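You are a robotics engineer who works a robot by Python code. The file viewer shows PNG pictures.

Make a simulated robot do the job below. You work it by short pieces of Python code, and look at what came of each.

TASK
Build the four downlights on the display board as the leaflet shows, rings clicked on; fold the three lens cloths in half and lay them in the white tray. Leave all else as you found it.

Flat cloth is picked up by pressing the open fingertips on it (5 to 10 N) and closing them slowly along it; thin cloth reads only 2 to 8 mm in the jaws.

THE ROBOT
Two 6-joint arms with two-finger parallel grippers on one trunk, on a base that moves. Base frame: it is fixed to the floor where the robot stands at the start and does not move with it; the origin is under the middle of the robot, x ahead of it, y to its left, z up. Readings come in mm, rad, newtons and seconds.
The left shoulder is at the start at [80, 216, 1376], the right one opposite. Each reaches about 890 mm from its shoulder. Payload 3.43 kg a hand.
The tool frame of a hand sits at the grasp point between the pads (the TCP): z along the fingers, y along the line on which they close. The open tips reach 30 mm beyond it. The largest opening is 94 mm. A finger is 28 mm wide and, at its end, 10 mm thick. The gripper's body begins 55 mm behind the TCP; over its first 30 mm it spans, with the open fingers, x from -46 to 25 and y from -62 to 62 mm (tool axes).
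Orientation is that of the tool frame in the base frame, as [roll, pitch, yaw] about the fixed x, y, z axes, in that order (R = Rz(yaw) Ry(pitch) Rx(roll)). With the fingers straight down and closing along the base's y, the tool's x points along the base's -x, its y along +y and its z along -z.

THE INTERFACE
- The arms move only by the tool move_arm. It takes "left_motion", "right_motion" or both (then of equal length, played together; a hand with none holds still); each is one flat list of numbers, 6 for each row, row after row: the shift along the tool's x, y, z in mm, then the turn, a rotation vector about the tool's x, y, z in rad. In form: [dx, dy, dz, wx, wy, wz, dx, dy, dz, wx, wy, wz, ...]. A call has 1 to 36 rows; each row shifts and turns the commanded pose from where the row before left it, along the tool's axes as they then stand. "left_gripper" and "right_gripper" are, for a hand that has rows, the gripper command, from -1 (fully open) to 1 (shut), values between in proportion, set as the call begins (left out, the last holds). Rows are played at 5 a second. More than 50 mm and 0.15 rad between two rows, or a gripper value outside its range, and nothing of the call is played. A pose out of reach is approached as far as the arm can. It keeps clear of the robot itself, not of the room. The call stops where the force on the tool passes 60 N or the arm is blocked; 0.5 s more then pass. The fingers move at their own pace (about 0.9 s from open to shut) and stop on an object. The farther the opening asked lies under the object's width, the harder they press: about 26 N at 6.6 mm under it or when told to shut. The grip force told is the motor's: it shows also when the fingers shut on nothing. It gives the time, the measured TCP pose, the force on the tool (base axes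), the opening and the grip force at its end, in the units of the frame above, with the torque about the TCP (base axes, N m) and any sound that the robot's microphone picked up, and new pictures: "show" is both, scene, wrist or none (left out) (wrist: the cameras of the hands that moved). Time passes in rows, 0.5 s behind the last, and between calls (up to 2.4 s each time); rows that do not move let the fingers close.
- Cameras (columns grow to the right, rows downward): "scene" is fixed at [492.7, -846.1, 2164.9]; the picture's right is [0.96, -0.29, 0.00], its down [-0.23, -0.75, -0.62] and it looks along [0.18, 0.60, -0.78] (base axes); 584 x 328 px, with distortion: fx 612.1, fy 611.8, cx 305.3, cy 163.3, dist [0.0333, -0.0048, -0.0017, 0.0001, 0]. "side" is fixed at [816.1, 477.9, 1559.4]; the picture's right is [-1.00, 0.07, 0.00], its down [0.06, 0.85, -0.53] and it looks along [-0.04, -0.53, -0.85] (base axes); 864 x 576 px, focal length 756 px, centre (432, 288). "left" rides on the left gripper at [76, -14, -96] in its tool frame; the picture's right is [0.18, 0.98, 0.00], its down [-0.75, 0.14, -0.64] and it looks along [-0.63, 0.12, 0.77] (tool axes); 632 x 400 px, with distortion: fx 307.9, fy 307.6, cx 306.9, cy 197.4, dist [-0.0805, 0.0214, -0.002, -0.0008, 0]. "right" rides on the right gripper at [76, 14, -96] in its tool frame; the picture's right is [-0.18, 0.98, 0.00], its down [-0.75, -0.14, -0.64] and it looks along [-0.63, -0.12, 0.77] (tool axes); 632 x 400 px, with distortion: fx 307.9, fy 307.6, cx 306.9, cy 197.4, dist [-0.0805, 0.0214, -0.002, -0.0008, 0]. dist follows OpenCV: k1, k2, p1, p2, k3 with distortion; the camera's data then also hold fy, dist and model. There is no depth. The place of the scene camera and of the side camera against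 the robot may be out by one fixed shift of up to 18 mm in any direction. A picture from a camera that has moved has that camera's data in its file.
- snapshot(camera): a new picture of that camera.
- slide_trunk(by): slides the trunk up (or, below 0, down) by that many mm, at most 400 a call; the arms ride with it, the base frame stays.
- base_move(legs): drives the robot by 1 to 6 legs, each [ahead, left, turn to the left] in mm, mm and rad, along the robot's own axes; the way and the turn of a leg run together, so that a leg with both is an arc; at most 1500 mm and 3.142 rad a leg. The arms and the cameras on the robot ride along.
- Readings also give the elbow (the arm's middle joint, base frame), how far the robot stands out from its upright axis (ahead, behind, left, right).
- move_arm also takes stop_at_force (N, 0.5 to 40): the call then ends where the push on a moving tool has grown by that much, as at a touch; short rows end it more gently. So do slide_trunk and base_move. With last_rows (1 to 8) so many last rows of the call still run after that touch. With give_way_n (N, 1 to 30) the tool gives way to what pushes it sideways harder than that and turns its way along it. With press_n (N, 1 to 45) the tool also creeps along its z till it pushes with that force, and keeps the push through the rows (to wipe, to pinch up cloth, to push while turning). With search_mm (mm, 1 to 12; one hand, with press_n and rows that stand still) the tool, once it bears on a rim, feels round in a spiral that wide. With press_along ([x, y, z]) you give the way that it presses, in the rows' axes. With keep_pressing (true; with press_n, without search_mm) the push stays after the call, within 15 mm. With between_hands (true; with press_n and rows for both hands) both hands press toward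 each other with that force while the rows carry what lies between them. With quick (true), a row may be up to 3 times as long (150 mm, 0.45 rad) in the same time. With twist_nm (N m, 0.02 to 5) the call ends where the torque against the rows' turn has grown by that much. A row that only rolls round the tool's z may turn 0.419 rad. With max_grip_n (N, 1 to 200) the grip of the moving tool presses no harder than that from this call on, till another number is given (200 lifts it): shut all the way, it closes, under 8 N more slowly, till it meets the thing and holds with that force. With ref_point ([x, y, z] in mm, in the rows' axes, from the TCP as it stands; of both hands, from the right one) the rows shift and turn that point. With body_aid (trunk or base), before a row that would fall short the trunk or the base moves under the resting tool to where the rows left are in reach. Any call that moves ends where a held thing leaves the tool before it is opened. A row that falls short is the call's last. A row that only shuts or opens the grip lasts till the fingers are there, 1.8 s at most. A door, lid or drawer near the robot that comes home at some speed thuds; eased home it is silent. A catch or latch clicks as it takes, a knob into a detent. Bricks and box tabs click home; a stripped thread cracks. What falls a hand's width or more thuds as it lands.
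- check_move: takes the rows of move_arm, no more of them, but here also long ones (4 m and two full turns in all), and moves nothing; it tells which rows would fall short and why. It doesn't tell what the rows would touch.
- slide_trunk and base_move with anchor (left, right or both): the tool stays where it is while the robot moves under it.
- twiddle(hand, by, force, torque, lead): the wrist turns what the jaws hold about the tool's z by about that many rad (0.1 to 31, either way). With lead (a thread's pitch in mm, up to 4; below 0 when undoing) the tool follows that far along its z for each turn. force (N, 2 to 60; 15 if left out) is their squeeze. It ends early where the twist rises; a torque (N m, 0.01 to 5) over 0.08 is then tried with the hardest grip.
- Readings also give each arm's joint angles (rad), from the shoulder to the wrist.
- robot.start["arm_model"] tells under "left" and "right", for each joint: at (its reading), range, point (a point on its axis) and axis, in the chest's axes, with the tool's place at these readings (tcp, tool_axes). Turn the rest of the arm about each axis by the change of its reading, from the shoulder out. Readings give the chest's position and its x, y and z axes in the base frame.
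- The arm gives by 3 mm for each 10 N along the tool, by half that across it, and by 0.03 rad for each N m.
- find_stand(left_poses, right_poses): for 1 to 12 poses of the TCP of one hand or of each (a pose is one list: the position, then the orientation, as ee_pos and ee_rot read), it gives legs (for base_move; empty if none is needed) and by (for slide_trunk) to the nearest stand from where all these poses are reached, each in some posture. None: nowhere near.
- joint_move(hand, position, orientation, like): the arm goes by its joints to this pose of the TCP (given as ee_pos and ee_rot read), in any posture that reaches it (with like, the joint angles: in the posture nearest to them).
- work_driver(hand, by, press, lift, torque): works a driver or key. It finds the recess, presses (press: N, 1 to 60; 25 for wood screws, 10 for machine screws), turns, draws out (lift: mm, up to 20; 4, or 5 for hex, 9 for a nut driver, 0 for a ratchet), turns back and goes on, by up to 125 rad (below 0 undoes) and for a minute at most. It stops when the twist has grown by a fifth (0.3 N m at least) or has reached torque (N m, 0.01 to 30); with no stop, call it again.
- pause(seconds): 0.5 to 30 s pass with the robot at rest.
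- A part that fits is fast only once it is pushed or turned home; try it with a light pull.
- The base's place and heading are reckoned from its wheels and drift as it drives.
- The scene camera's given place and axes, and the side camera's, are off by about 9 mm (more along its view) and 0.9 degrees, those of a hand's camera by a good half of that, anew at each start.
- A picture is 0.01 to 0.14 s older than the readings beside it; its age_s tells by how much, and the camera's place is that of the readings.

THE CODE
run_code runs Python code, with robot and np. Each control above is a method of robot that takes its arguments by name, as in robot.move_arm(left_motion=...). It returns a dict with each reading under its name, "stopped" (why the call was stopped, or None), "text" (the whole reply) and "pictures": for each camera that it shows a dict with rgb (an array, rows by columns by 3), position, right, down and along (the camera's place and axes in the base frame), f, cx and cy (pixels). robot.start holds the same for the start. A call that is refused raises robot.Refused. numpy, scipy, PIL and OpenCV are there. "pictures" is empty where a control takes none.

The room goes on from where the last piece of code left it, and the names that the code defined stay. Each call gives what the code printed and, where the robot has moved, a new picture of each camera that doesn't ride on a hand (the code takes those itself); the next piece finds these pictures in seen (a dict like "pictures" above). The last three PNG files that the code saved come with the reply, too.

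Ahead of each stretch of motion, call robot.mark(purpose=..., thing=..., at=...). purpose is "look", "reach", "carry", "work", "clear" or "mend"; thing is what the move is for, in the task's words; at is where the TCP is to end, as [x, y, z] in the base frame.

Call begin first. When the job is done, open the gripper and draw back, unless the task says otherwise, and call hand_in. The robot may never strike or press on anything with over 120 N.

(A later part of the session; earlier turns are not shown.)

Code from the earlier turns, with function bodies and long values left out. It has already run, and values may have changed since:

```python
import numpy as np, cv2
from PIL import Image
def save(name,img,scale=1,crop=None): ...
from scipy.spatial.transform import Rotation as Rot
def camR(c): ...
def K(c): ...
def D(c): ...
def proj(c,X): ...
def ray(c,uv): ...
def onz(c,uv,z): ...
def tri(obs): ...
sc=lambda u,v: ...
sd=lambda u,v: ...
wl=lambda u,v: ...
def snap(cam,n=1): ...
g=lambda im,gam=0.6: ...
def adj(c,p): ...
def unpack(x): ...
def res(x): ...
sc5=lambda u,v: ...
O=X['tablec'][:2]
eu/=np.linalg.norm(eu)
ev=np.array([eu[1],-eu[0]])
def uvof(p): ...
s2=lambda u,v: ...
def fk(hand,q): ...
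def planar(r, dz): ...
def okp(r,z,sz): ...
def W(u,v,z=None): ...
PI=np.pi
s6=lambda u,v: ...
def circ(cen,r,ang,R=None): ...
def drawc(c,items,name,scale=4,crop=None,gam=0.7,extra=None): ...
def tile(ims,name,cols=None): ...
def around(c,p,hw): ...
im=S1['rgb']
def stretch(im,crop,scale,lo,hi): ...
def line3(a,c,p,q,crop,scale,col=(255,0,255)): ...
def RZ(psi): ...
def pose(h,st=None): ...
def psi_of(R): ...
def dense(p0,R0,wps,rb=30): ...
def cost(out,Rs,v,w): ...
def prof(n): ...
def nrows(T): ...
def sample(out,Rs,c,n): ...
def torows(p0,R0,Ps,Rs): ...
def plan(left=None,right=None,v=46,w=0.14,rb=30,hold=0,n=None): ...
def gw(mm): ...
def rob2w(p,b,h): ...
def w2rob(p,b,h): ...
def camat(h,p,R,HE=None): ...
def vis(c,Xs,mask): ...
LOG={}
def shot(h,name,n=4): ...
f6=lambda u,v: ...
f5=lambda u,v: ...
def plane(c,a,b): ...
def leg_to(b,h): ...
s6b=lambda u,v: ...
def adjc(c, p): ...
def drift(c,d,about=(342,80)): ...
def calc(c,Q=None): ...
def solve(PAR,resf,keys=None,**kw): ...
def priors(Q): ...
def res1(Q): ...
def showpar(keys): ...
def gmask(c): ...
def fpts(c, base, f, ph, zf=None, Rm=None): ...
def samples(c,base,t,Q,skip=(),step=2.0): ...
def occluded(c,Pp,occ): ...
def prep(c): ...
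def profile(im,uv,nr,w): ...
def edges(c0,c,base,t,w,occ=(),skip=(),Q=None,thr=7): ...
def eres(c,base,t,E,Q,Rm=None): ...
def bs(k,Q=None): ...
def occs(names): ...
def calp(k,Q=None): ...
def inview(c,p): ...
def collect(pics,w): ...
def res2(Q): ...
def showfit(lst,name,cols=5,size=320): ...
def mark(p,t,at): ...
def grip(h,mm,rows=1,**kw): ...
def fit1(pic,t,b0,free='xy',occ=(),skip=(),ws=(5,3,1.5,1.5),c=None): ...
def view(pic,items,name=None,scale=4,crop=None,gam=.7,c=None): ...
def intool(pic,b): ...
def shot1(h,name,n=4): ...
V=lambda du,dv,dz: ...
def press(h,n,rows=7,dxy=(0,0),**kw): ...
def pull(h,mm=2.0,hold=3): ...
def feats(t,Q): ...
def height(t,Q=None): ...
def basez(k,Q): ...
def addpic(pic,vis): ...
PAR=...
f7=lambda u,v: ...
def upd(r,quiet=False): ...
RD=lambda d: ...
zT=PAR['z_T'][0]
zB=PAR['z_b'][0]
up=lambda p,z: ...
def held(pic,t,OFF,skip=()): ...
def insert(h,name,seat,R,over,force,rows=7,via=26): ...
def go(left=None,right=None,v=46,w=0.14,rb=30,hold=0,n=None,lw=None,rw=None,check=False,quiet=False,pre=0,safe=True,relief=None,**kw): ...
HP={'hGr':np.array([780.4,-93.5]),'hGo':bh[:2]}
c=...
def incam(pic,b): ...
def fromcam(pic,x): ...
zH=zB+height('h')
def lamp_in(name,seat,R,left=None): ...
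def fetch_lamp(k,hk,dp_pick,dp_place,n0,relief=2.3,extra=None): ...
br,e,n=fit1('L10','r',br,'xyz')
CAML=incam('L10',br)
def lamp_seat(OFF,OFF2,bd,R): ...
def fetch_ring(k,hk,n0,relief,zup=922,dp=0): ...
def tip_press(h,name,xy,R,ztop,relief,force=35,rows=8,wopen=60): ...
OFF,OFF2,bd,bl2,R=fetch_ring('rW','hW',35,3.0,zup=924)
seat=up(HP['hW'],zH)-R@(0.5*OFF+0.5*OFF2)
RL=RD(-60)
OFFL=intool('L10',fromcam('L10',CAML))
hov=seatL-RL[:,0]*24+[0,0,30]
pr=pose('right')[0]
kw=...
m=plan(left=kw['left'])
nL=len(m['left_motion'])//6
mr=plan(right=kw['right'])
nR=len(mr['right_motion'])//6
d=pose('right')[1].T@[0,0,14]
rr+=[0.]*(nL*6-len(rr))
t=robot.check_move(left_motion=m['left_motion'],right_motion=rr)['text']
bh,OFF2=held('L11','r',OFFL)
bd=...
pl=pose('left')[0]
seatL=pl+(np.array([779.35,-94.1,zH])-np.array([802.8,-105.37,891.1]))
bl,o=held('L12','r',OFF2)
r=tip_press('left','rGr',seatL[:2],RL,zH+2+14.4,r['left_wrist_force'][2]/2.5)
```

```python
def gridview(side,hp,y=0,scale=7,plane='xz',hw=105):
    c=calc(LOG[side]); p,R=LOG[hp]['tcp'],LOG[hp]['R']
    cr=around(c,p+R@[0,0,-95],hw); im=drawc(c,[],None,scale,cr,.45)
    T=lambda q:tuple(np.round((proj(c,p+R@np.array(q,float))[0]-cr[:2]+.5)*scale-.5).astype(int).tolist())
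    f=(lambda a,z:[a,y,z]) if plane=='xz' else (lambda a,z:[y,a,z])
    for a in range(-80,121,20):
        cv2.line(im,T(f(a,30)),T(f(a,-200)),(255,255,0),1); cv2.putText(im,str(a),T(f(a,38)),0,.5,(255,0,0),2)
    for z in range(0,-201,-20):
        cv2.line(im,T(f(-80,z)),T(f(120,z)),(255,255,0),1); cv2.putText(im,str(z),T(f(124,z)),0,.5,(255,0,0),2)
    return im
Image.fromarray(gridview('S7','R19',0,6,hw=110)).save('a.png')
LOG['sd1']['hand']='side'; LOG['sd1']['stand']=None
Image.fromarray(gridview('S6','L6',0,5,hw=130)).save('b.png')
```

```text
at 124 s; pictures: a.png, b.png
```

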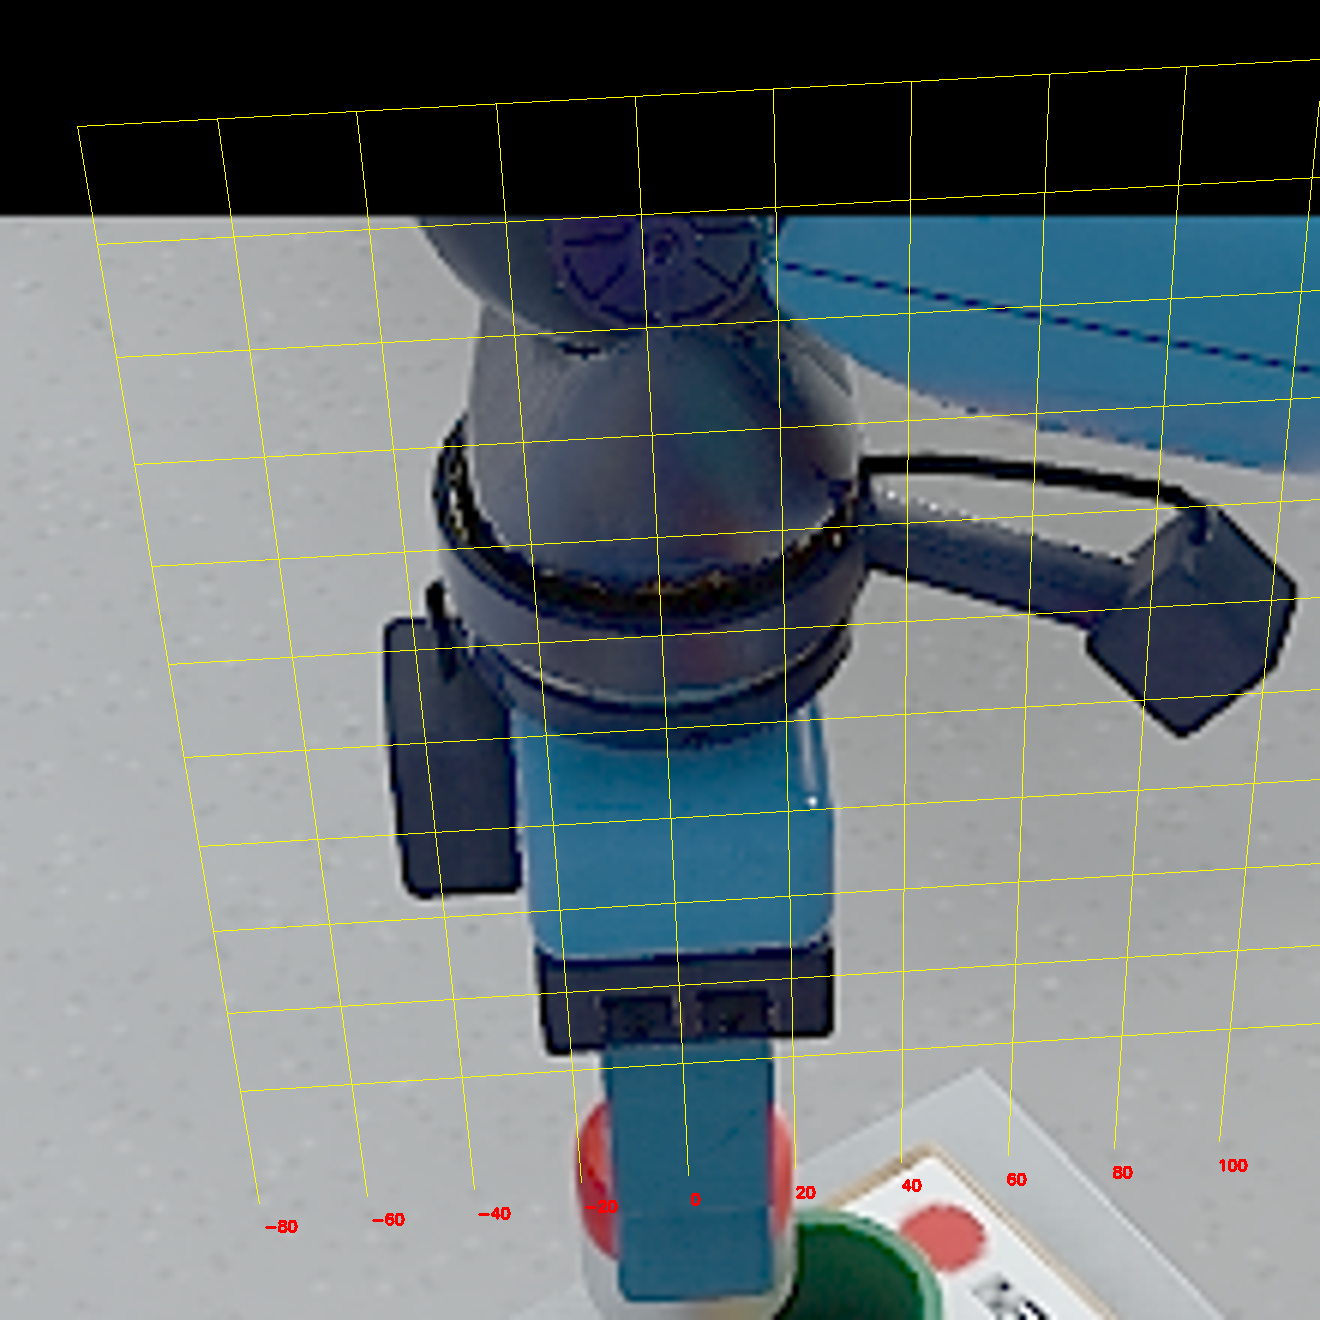

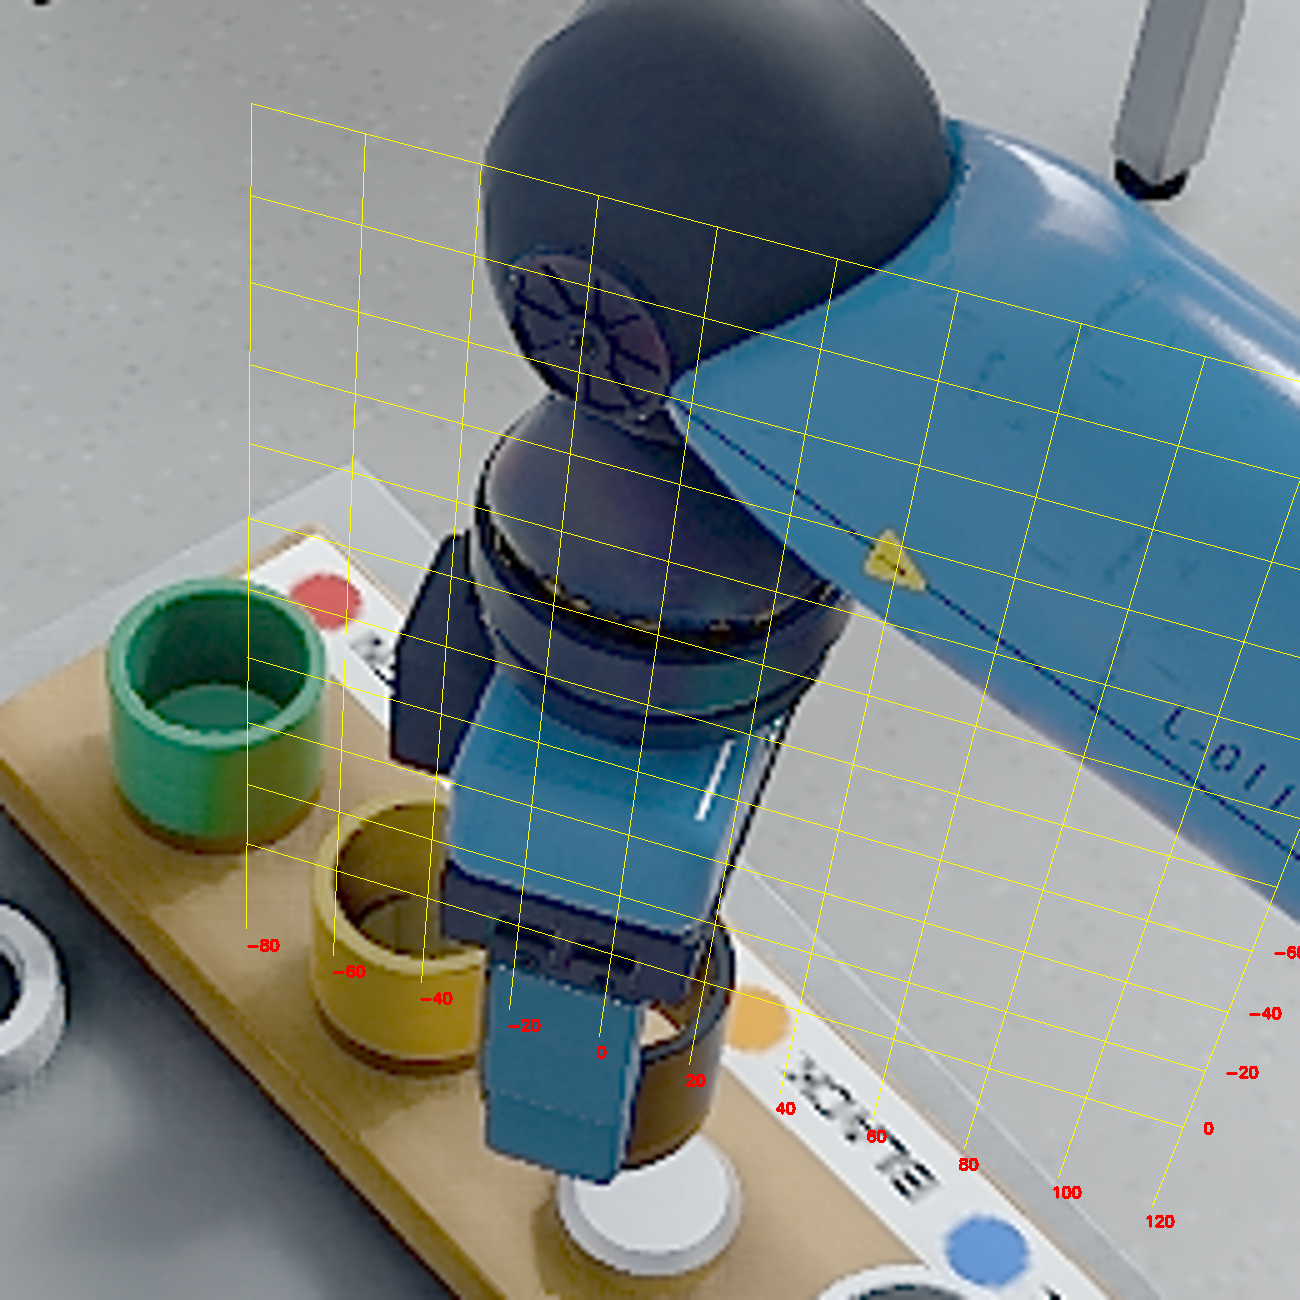

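```python
def boxpts(x,y,z,n=7): return np.array([[a,b,c] for a in np.linspace(*x,n) for b in np.linspace(*y,n) for c in np.linspace(*z,n)])
an=np.linspace(0,2*PI,24,endpoint=False)
HAND=np.vstack([boxpts((-26,26),(-62,62),(-75,-42)),boxpts((-26,26),(-57,57),(-112,-75)),boxpts((-47,-25),(-26,26),(-108,-58)),boxpts((66,103),(-36,36),(-122,-76)),
 np.vstack([np.c_[37*np.cos(an),37*np.sin(an),0*an+z] for z in np.arange(-170,-105,8)]),np.vstack([np.c_[46*np.cos(an),46*np.sin(an),0*an+z] for z in np.arange(-245,-170,12)])])
def uvz(Pp): d=Pp[:,:2]-O; return np.c_[d@eu,d@ev,Pp[:,2]]
def boxdist(Q,lo,hi): return np.linalg.norm(np.maximum(np.maximum(np.array(lo)-Q,Q-np.array(hi)),0),axis=1).min()
def shelfclr(p,R): return boxdist(uvz(p+HAND@R.T),(1033,-600,931),(1300,74,950))
def RT(dpsi,tilt): return RD(dpsi)@Rot.from_euler('y',-np.radians(tilt)).as_matrix()
LOG['L4']['stand']=1
print(fit1('L4','r',bs('rK'),'xy'),PAR['p_rK'])
def ringgrasp(xy,dpsi,tilt,xo=3):
    R=RT(dpsi,tilt); low=(R@[14,0,31])[2]; z=zT+1.5-low
    # the ring's axis crosses the pad at tool x=xo, 7 mm above the table
    zz=(zT+8-z-R[2,0]*xo)/R[2,2]; return up(np.array(xy)-(R@[xo,0,zz])[:2],z),R
for tilt in(0,10,14,18,22):
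    print(tilt,[(d,round(shelfclr(*ringgrasp(PAR['p_rK'],d,tilt)))) for d in(30,45,60,75,90,105,120)])
```

```text
(array([302.2 , 709.16, 799.97]), 0.58, 94) [301.66 709.31]
0 [(30, 0), (45, 0), (60, 0), (75, 0), (90, 0), (105, 0), (120, 0)]
10 [(30, 0), (45, 0), (60, 0), (75, 2), (90, 0), (105, 1), (120, 4)]
14 [(30, 0), (45, 0), (60, 0), (75, 2), (90, 5), (105, 9), (120, 11)]
18 [(30, 0), (45, 0), (60, 4), (75, 5), (90, 11), (105, 16), (120, 19)]
22 [(30, 0), (45, 0), (60, 8), (75, 13), (90, 19), (105, 23), (120, 26)]
at 124 s; pictures: none, as the robot has not moved
```

```python
PAR['p_rK']=np.array([302.0,709.2])
gp,gR=ringgrasp(PAR['p_rK'],100,20); pre_=gp+V(-32,6,42); print(gp,uvof(gp),shelfclr(gp,gR),shelfclr(pre_,gR))
pl=pose('left')[0]
wps=[(up(pl,940),RD(-60),20),(W(620,320,940),RD(10),260),(W(900,150,915),RT(90,17),80),(pre_,gR)]
out,Rs=dense(*pose('left'),wps); print(min(shelfclr(p_,R_) for p_,R_ in zip(out[::3],Rs.as_matrix()[::3])))
mark('reach','rK',gp)
go(left=wps,lw=66,pre=1,relief={'left':14},v=47)
shot1('left','L14')
for fr in('xyz','xy'):
    br,e,n=fit1('L14','r',bs('rK'),fr); print(br,br-bs('rK'),e,n)
c=calc(LOG['L14']); im=drawc(c,[np.linspace(W(1033,74,933),W(1033,-100,933),30),np.linspace(W(1033,74,933),W(1290,74,933),30)],None,2.5,None,.7); Image.fromarray(im).save('a.png')
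view('L14',[('r',br)],'b',gam=.5);
```

```text
[306.41 704.04 835.38] [1001.67   98.15] 18.93811191205038 43.299463888995945
43.299463888995945
{'left_motion': 27} left hand would fall short: row 22 (row 22: the arm would meet the robot's body; short by 26.0 mm and 0.105 rad; another posture of the arm reaches the last pose; with body_aid the robot looks for a place from which the rows are in reach)
Traceback (most recent call last):
  File "code54", line 8, in <module>
    go(left=wps,lw=66,pre=1,relief={'left':14},v=47)
    ~~^^^^^^^^^^^^^^^^^^^^^^^^^^^^^^^^^^^^^^^^^^^^^^
  File "code34", line 14, in go
    raise RuntimeError('not in reach')
RuntimeError: not in reach
at 124 s; pictures: scene, side
```

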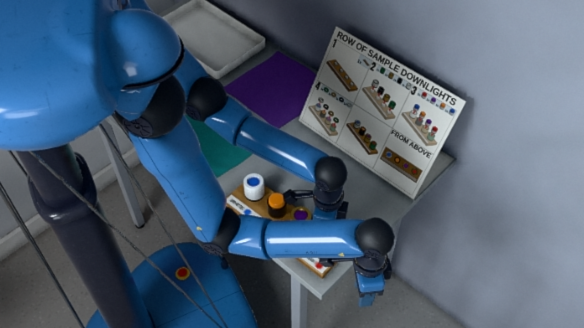

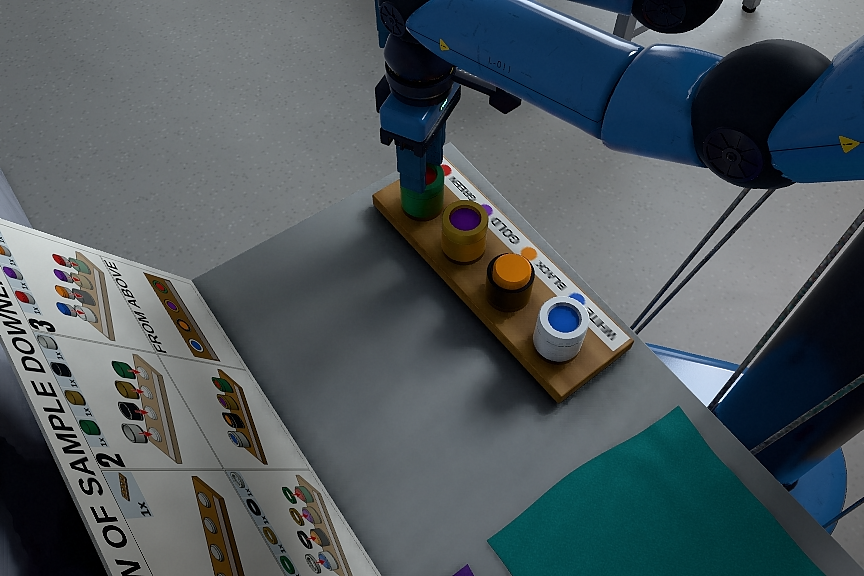

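```python
for via,Rv,pre_ in [(W(900,260,925),RT(65,10),gp+V(-25,20,45)),(W(920,240,920),RT(75,12),gp+V(-22,14,42)),(W(930,230,920),RT(80,14),gp+V(-32,6,42))]:
    wps=[(up(pl,940),RD(-60),20),(W(620,360,940),RD(5),260),(via,Rv,90),(pre_,gR)]
    out,Rs=dense(*pose('left'),wps); print(min(shelfclr(p_,R_) for p_,R_ in zip(out[::3],Rs.as_matrix()[::3])))
    go(left=wps+[(gp,gR,1)],pre=1,relief={'left':14},v=47,check=True)
```

```text
39.58345596197039
{'left_motion': 29} every row is in reach
34.89576948765571
{'left_motion': 29} every row is in reach
43.299463888995945
{'left_motion': 29} every row is in reach
at 124 s; pictures: scene, side
```

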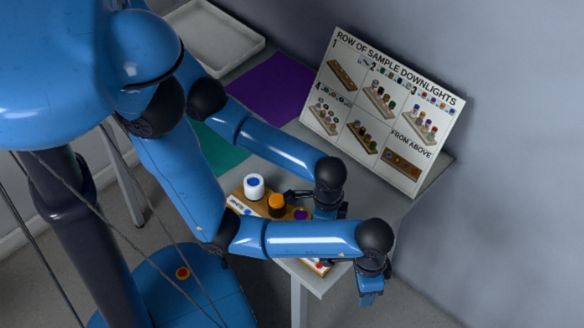

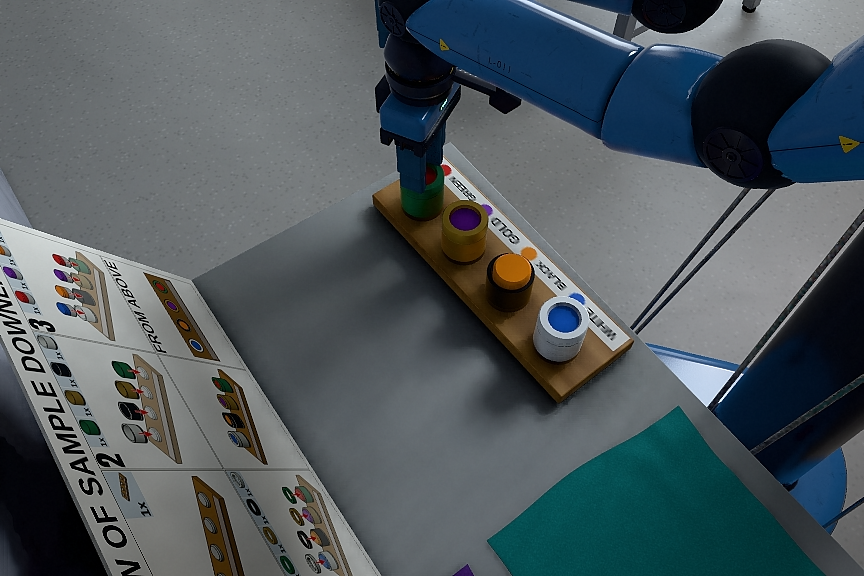

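```python
pre_=gp+V(-28,10,40)
wps=[(up(pl,940),RD(-60),20),(W(620,360,940),RD(5),260),(W(925,235,920),RT(78,13),90),(pre_,gR)]
mark('reach','rK',gp)
go(left=wps,lw=66,pre=1,relief={'left':14},v=47)
shot1('left','L14')
for fr in('xyz','xy'):
    br,e,n=fit1('L14','r',bs('rK'),fr); print(br,br-bs('rK'),e,n)
c=calc(LOG['L14']); im=drawc(c,[np.linspace(W(1033,74,933),W(1033,-100,933),30),np.linspace(W(1033,74,933),W(1290,74,933),30)],None,2.5,None,.7); Image.fromarray(im).save('a.png')
view('L14',[('r',br)],'b',gam=.5);
```

```text
t=130.4 stopped=None chest z 1436.3
 l: [327.3 684.2 874.6] uv=[973.96 106.06] dpsi=100.0 tilt=20.0 F=[-0.1, -1.6, 1.4] w=66.0 g=0.0
 r: [ 805.9 -292.5  944.7] uv=[-110.43   21.87] dpsi=-39.9 tilt=0.6 F=[-0.9, 0.2, 1.1] w=35.3 g=0.0
[301.4  710.08 799.36] [-0.6   0.88 -0.61] 0.41 153
[301.88 709.71 799.97] [-0.12  0.51  0.  ] 0.45 153
at 130 s; pictures: scene, side, a.png, b.png
```

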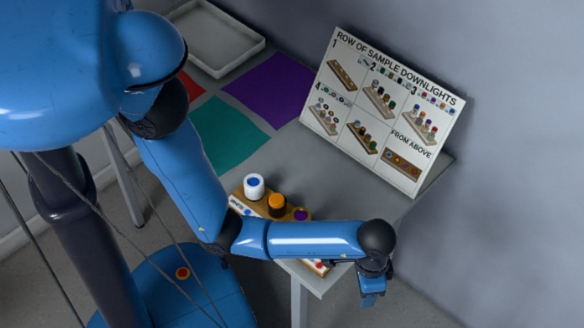

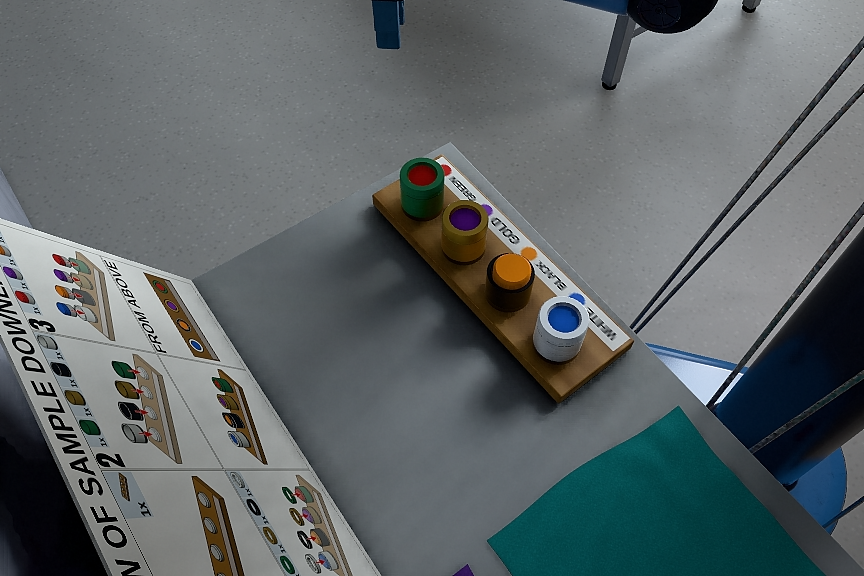

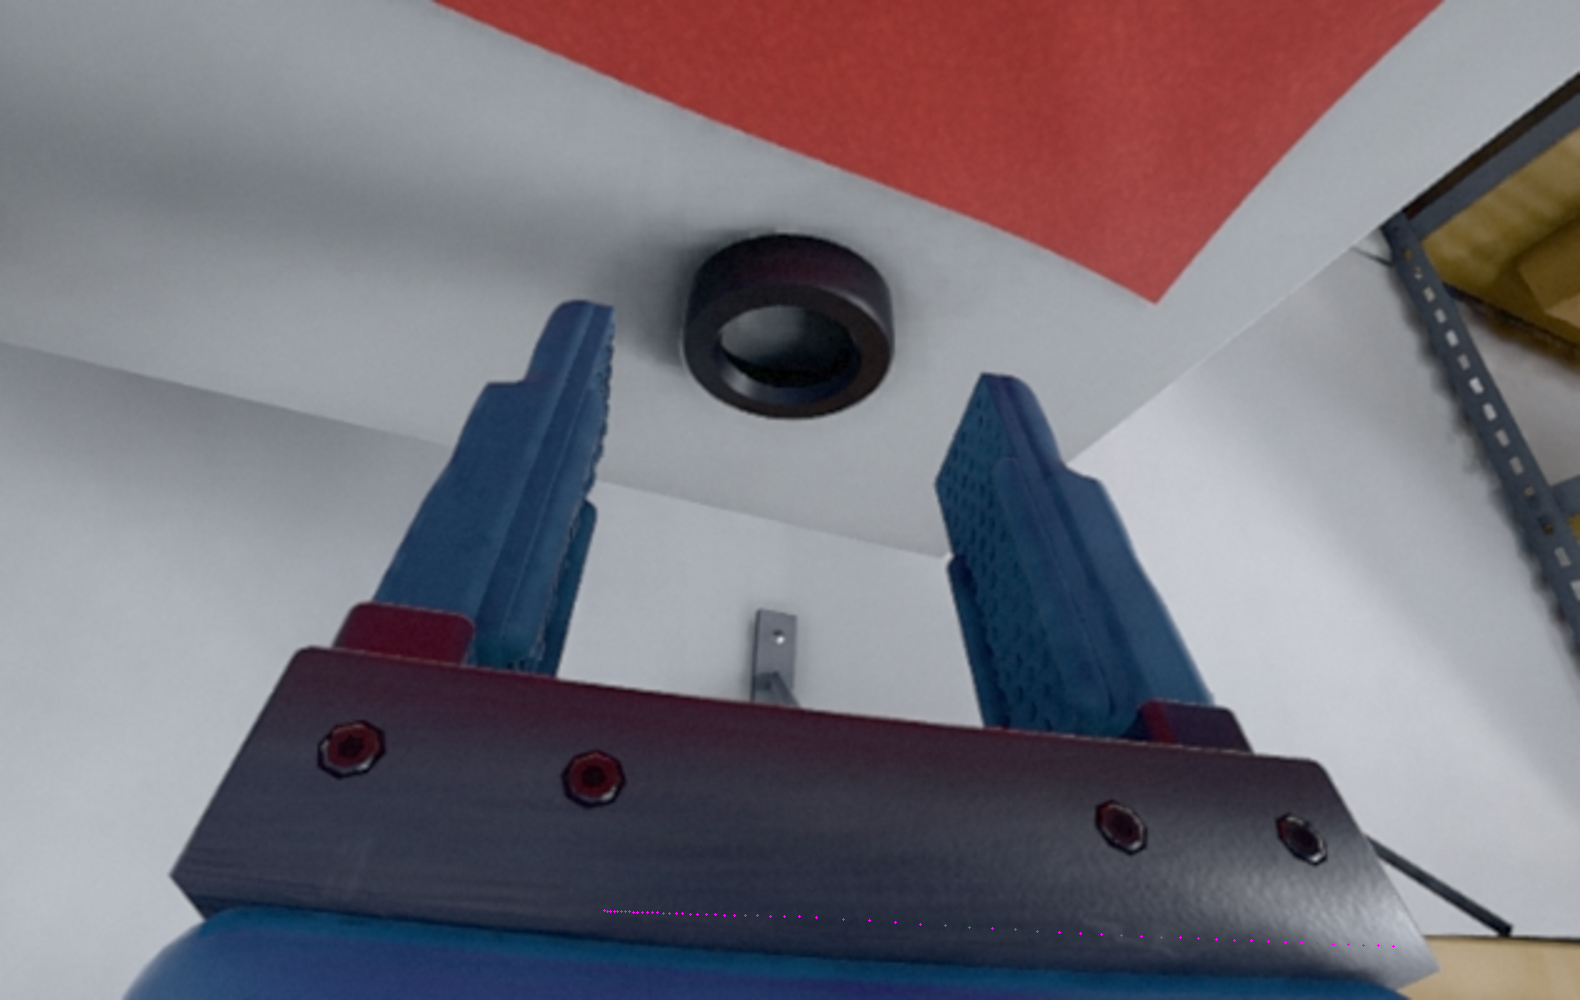

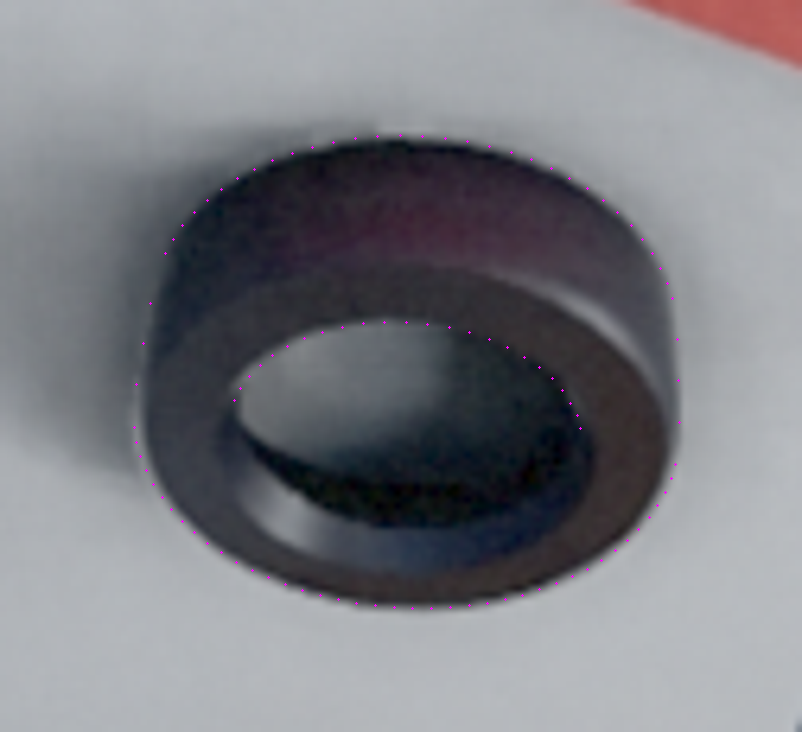

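```python
gp,gR=ringgrasp(br[:2],100,20)
go(left=[(gp,gR)],v=9,stop_at_force=8); print(pose('left')[0]-gp,shelfclr(*pose('left')))
grip('left',0)
shot1('left','L15')
for fr in('xyz','xy'):
    b,e,n=fit1('L15','r',br,fr); print(b,intool('L15',b),e,n)
view('L15',[('r',b)],'a',gam=.5);
```

```text
t=132.8 stopped=None chest z 1436.3
 l: [306.5 704.7 835.9] uv=[1002.19   98.56] dpsi=100.1 tilt=20.2 F=[-0.2, -1.2, 0.5] w=66.0 g=0.1
 r: [ 805.9 -292.6  944.6] uv=[-110.52   21.82] dpsi=-39.9 tilt=0.6 F=[-0.9, 0.2, 1.2] w=35.3 g=0.1
[0.21 0.14 0.52] 18.607580652787778
t=134.2 stopped=None chest z 1436.3
 l: [306.6 704.8 835.7] uv=[1002.22   98.7 ] dpsi=100.0 tilt=20.3 F=[0.6, -0.3, 0.2] w=50.5 g=26.5
 r: [ 805.9 -292.7  944.6] uv=[-110.6    21.77] dpsi=-39.9 tilt=0.6 F=[-0.9, 0.1, 1.1] w=35.3 g=0.2
[302.46 709.98 800.38] [ 6.03 -0.23 35.43] 0.21 149
[302.12 710.26 799.97] [ 5.77 -0.15 35.96] 0.27 149
at 134 s; pictures: scene, side, a.png
```

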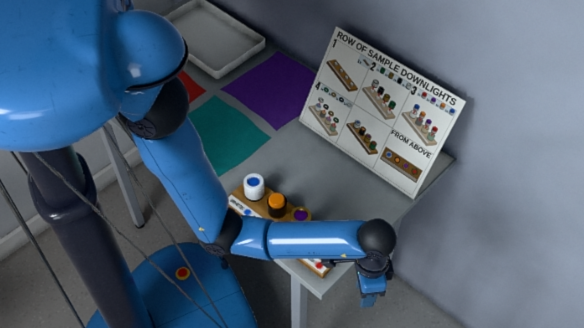

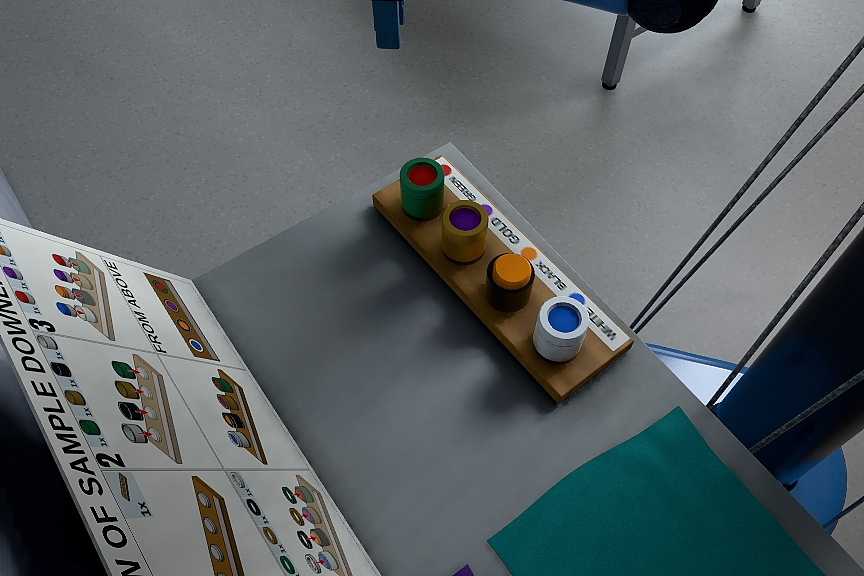

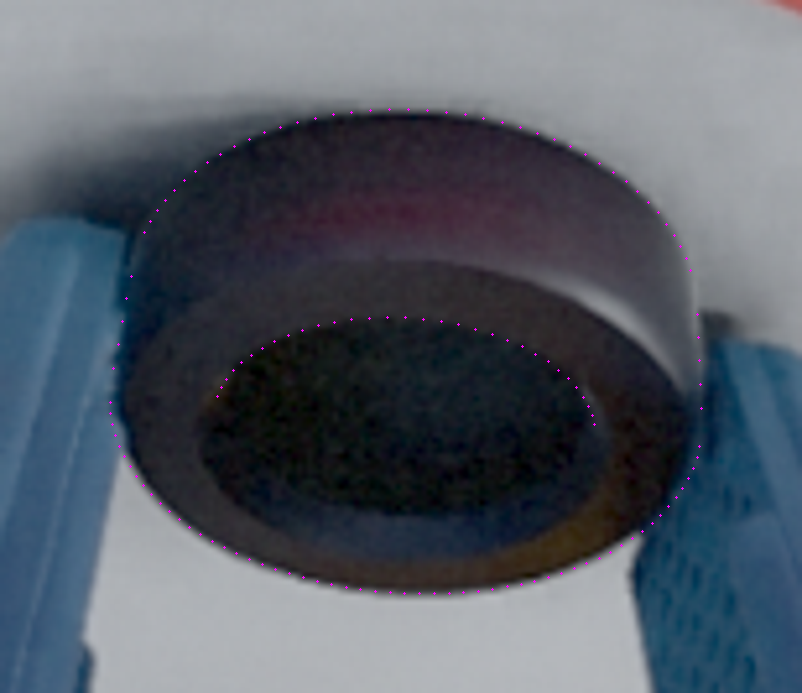

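```python
b=np.array([302.3,710.1,800.2]); OFFL=intool('L15',b); CAML=incam('L15',b)
RL=RT(-68,20.3); seatL=up(HP['hK'],zH)-RL@OFFL; hx=RD(-68)[:,0]; hov=seatL-hx*10+[0,0,32]
pl=pose('left')[0]
wps=[(pl+V(-28,10,40),gR,30),(W(925,235,925),RT(76,20.3),90),(W(620,400,945),RT(0,20.3),260),(hov,RL)]
out,Rs=dense(*pose('left'),wps); print(min(shelfclr(p_,R_) for p_,R_ in zip(out[::2],Rs.as_matrix()[::2])))
mark('carry','rK',seatL)
go(left=wps,v=46)
shot1('left','L16'); bh,OFF2=held('L16','r',OFFL); print('from pick',fromcam('L16',CAML))
o=[(bh[0],bh[1],26,bh[2],bh[2]+14.4),(*HP['hW'],26,zB,zH+15)]
for fr in('xyz','xy'):
    bd,e,n=fit1('L16','h',up(HP['hK'],zB),fr,o+[(*HP['hK'],18,zH,zH+9)],skip=(1,2,3)); print('housing',bd,bd[:2]-HP['hK'],e,n)
view('L16',[('r',bh),('h',bd)],'a',gam=.55); save('b',g(LOG['L16']['rgb'],.7),2)
```

```text
18.75135113082099
t=139.8 stopped=None chest z 1436.3
 l: [697.8  37.6 933.3] uv=[228.8   96.53] dpsi=-67.5 tilt=20.4 F=[0.6, 0.0, 0.5] w=50.5 g=26.1
 r: [ 806.  -292.7  944.5] uv=[-110.66   21.86] dpsi=-39.9 tilt=0.6 F=[-0.4, 0.0, 0.7] w=35.3 g=0.1
held [701.08  33.42 897.75] 0.41 161 [ 7.58 -1.24 35.12]
from pick [701.26  33.29 897.52]
housing [691.82  38.38 821.47] [-1.24 -0.28] 0.51 51
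housing [691.45  38.51 821.94] [-1.6  -0.16] 0.37 50
at 140 s; pictures: scene, side, a.png, b.png
```

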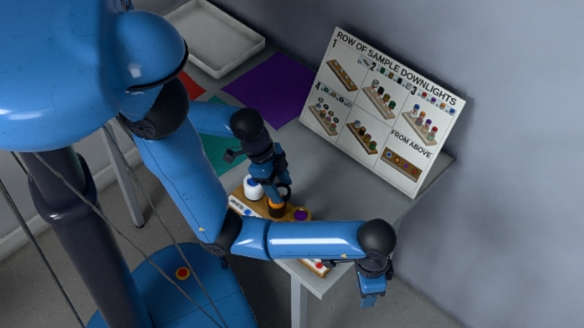

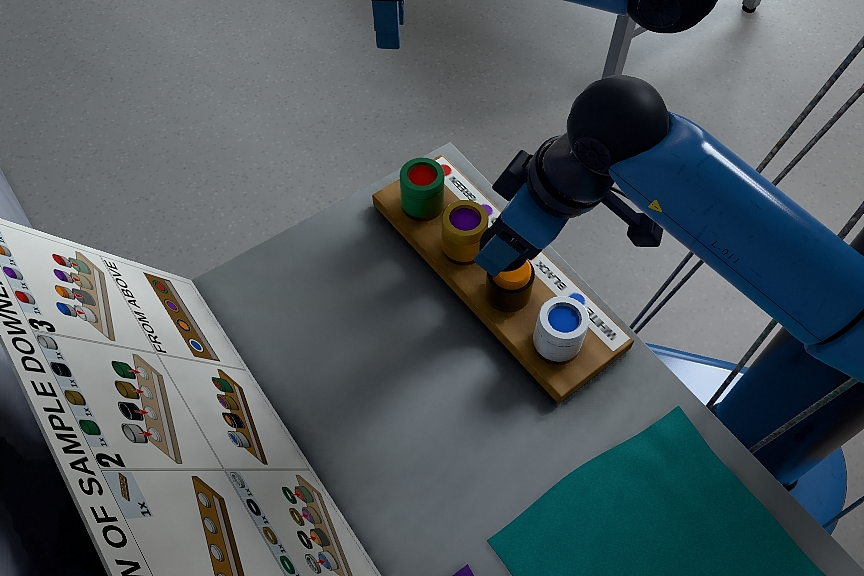

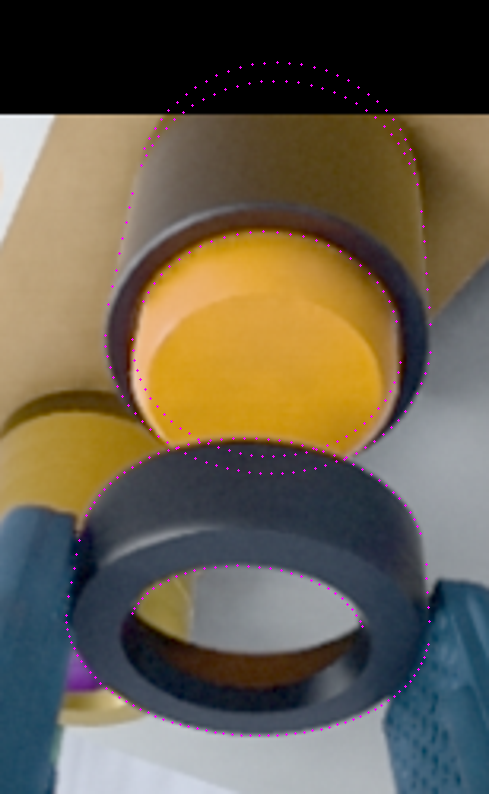

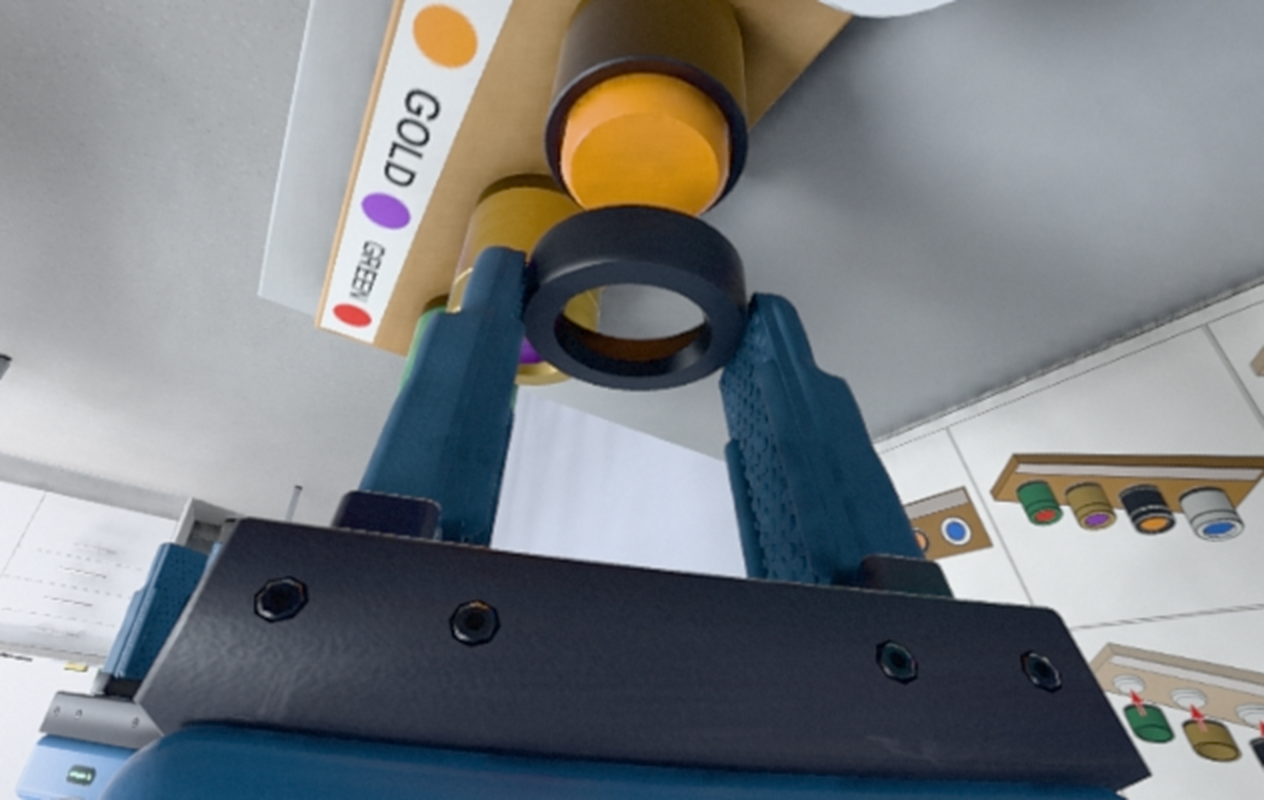

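```python
pl,Rl=pose('left'); seatL=pl+(np.array([691.6,38.45,zH])-np.array([701.15,33.37,897.65]))
mark('carry','rK',seatL)
go(left=[(seatL+[0,0,24],Rl,10),(seatL+[0,0,12],Rl)],v=16)
p,Rn=pose('left'); print('err',p-seatL)
d=Rn.T@(seatL-[0,0,0.3]-p); n=4; rows=[]
for i in range(n):
    dd=Rn.T@np.r_[(seatL-p)[:2]*(i==0),(seatL[2]-0.3-p[2])/n]; rows+=[float(x) for x in dd]+[0.]*3
r=upd(robot.move_arm(left_motion=rows,stop_at_force=7)); print(pose('left')[0]-seatL)
shot1('left','L17'); bh,o=held('L17','r',OFF2)
save('a',g(LOG['L17']['rgb'],.7),2)
```

```text
t=141.0 stopped=None chest z 1436.3
 l: [689.   43.  910.4] uv=[237.92  91.7 ] dpsi=-67.5 tilt=20.3 F=[0.5, 0.6, 1.9] w=50.5 g=25.7
 r: [ 806.  -292.7  944.5] uv=[-110.66   21.86] dpsi=-39.9 tilt=0.6 F=[-0.3, 0.0, 0.7] w=35.3 g=0.0
err [ 0.75  0.32 11.7 ]
t=142.0 stopped=None chest z 1436.4
 l: [688.6  42.6 900.8] uv=[237.78  91.15] dpsi=-67.4 tilt=20.5 F=[-0.3, -0.1, 5.1] w=50.5 g=25.7
 r: [ 805.9 -292.7  944.7] uv=[-110.6    21.77] dpsi=-39.9 tilt=0.6 F=[-0.3, 0.1, 0.7] w=35.3 g=0.0
[ 0.35 -0.08  2.1 ]
held [689.26  40.07 867.23] 0.59 155 [ 9.85 -1.58 32.16]
at 142 s; pictures: scene, side, a.png
```

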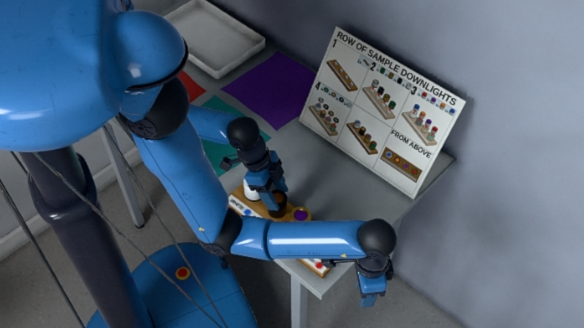

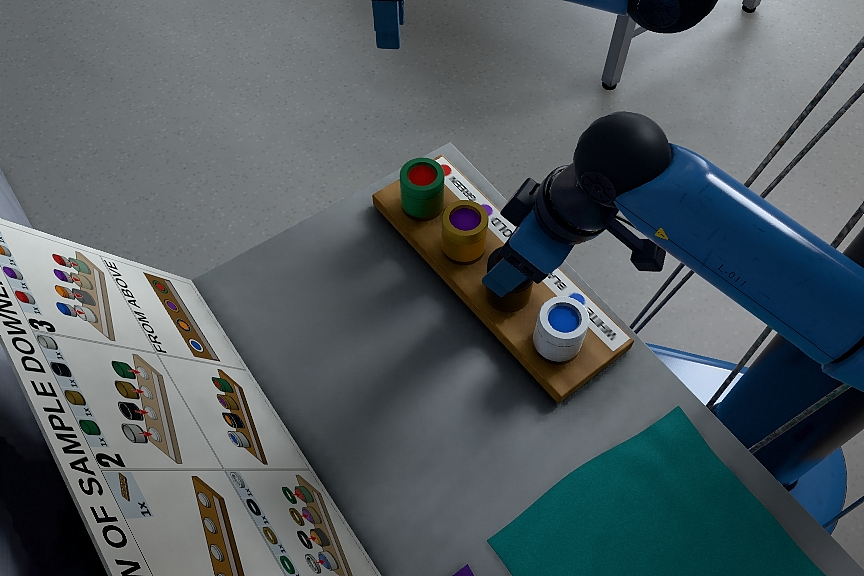

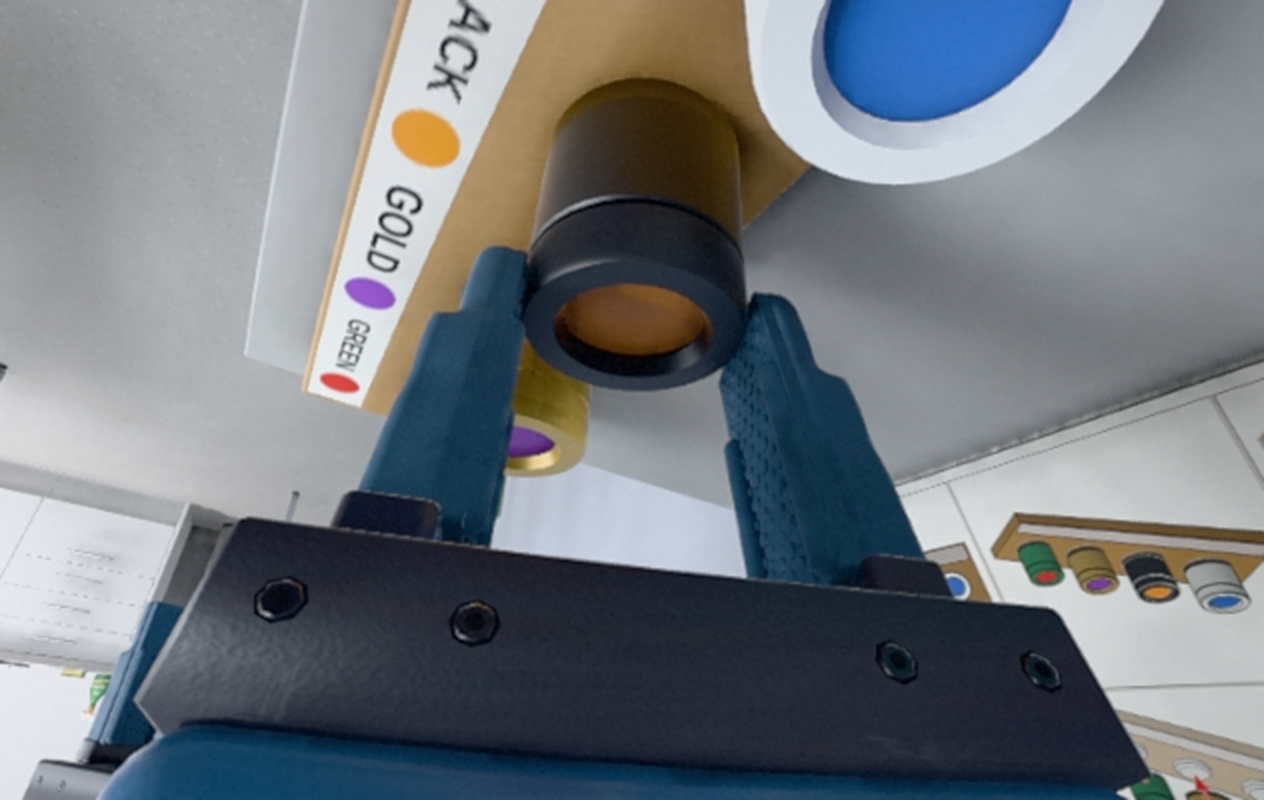

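```python
xy=np.array([693.3,38.7]); p,Rn=pose('left'); R=RD(-68)
mark('work','rK',up(xy,909))
go(left=[(p+[0,0,10],None,5),(up(xy,915),R)],lw=62,pre=2,relief={'left':2},v=14,w=0.11)
p=pose('left')[0]
r=press('left',35,8,xy-p[:2],left_gripper=gw(35))
shot1('left','L18'); save('a',g(LOG['L18']['rgb'],.7),2)
```

```text
t=143.9 stopped=None chest z 1436.3
 l: [693.1  38.6 915.3] uv=[232.05  92.99] dpsi=-68.6 tilt=0.3 F=[-2.2, 0.7, 1.9] w=61.7 g=0.0
 r: [ 806.  -292.8  944.5] uv=[-110.74   21.81] dpsi=-39.9 tilt=0.6 F=[-0.3, 0.2, 1.0] w=35.3 g=0.1
t=146.0 stopped=None chest z 1436.4
 l: [693.1  38.8 908.8] uv=[232.22  93.1 ] dpsi=-68.5 tilt=0.5 F=[-3.0, 5.7, 34.5] w=34.6 g=0.1
 r: [ 803.9 -291.6  945.5] uv=[-108.64   20.61] dpsi=-39.9 tilt=0.5 F=[0.2, 0.2, 0.7] w=35.3 g=0.1
  heard: snap
at 146 s; pictures: scene, side, a.png
```

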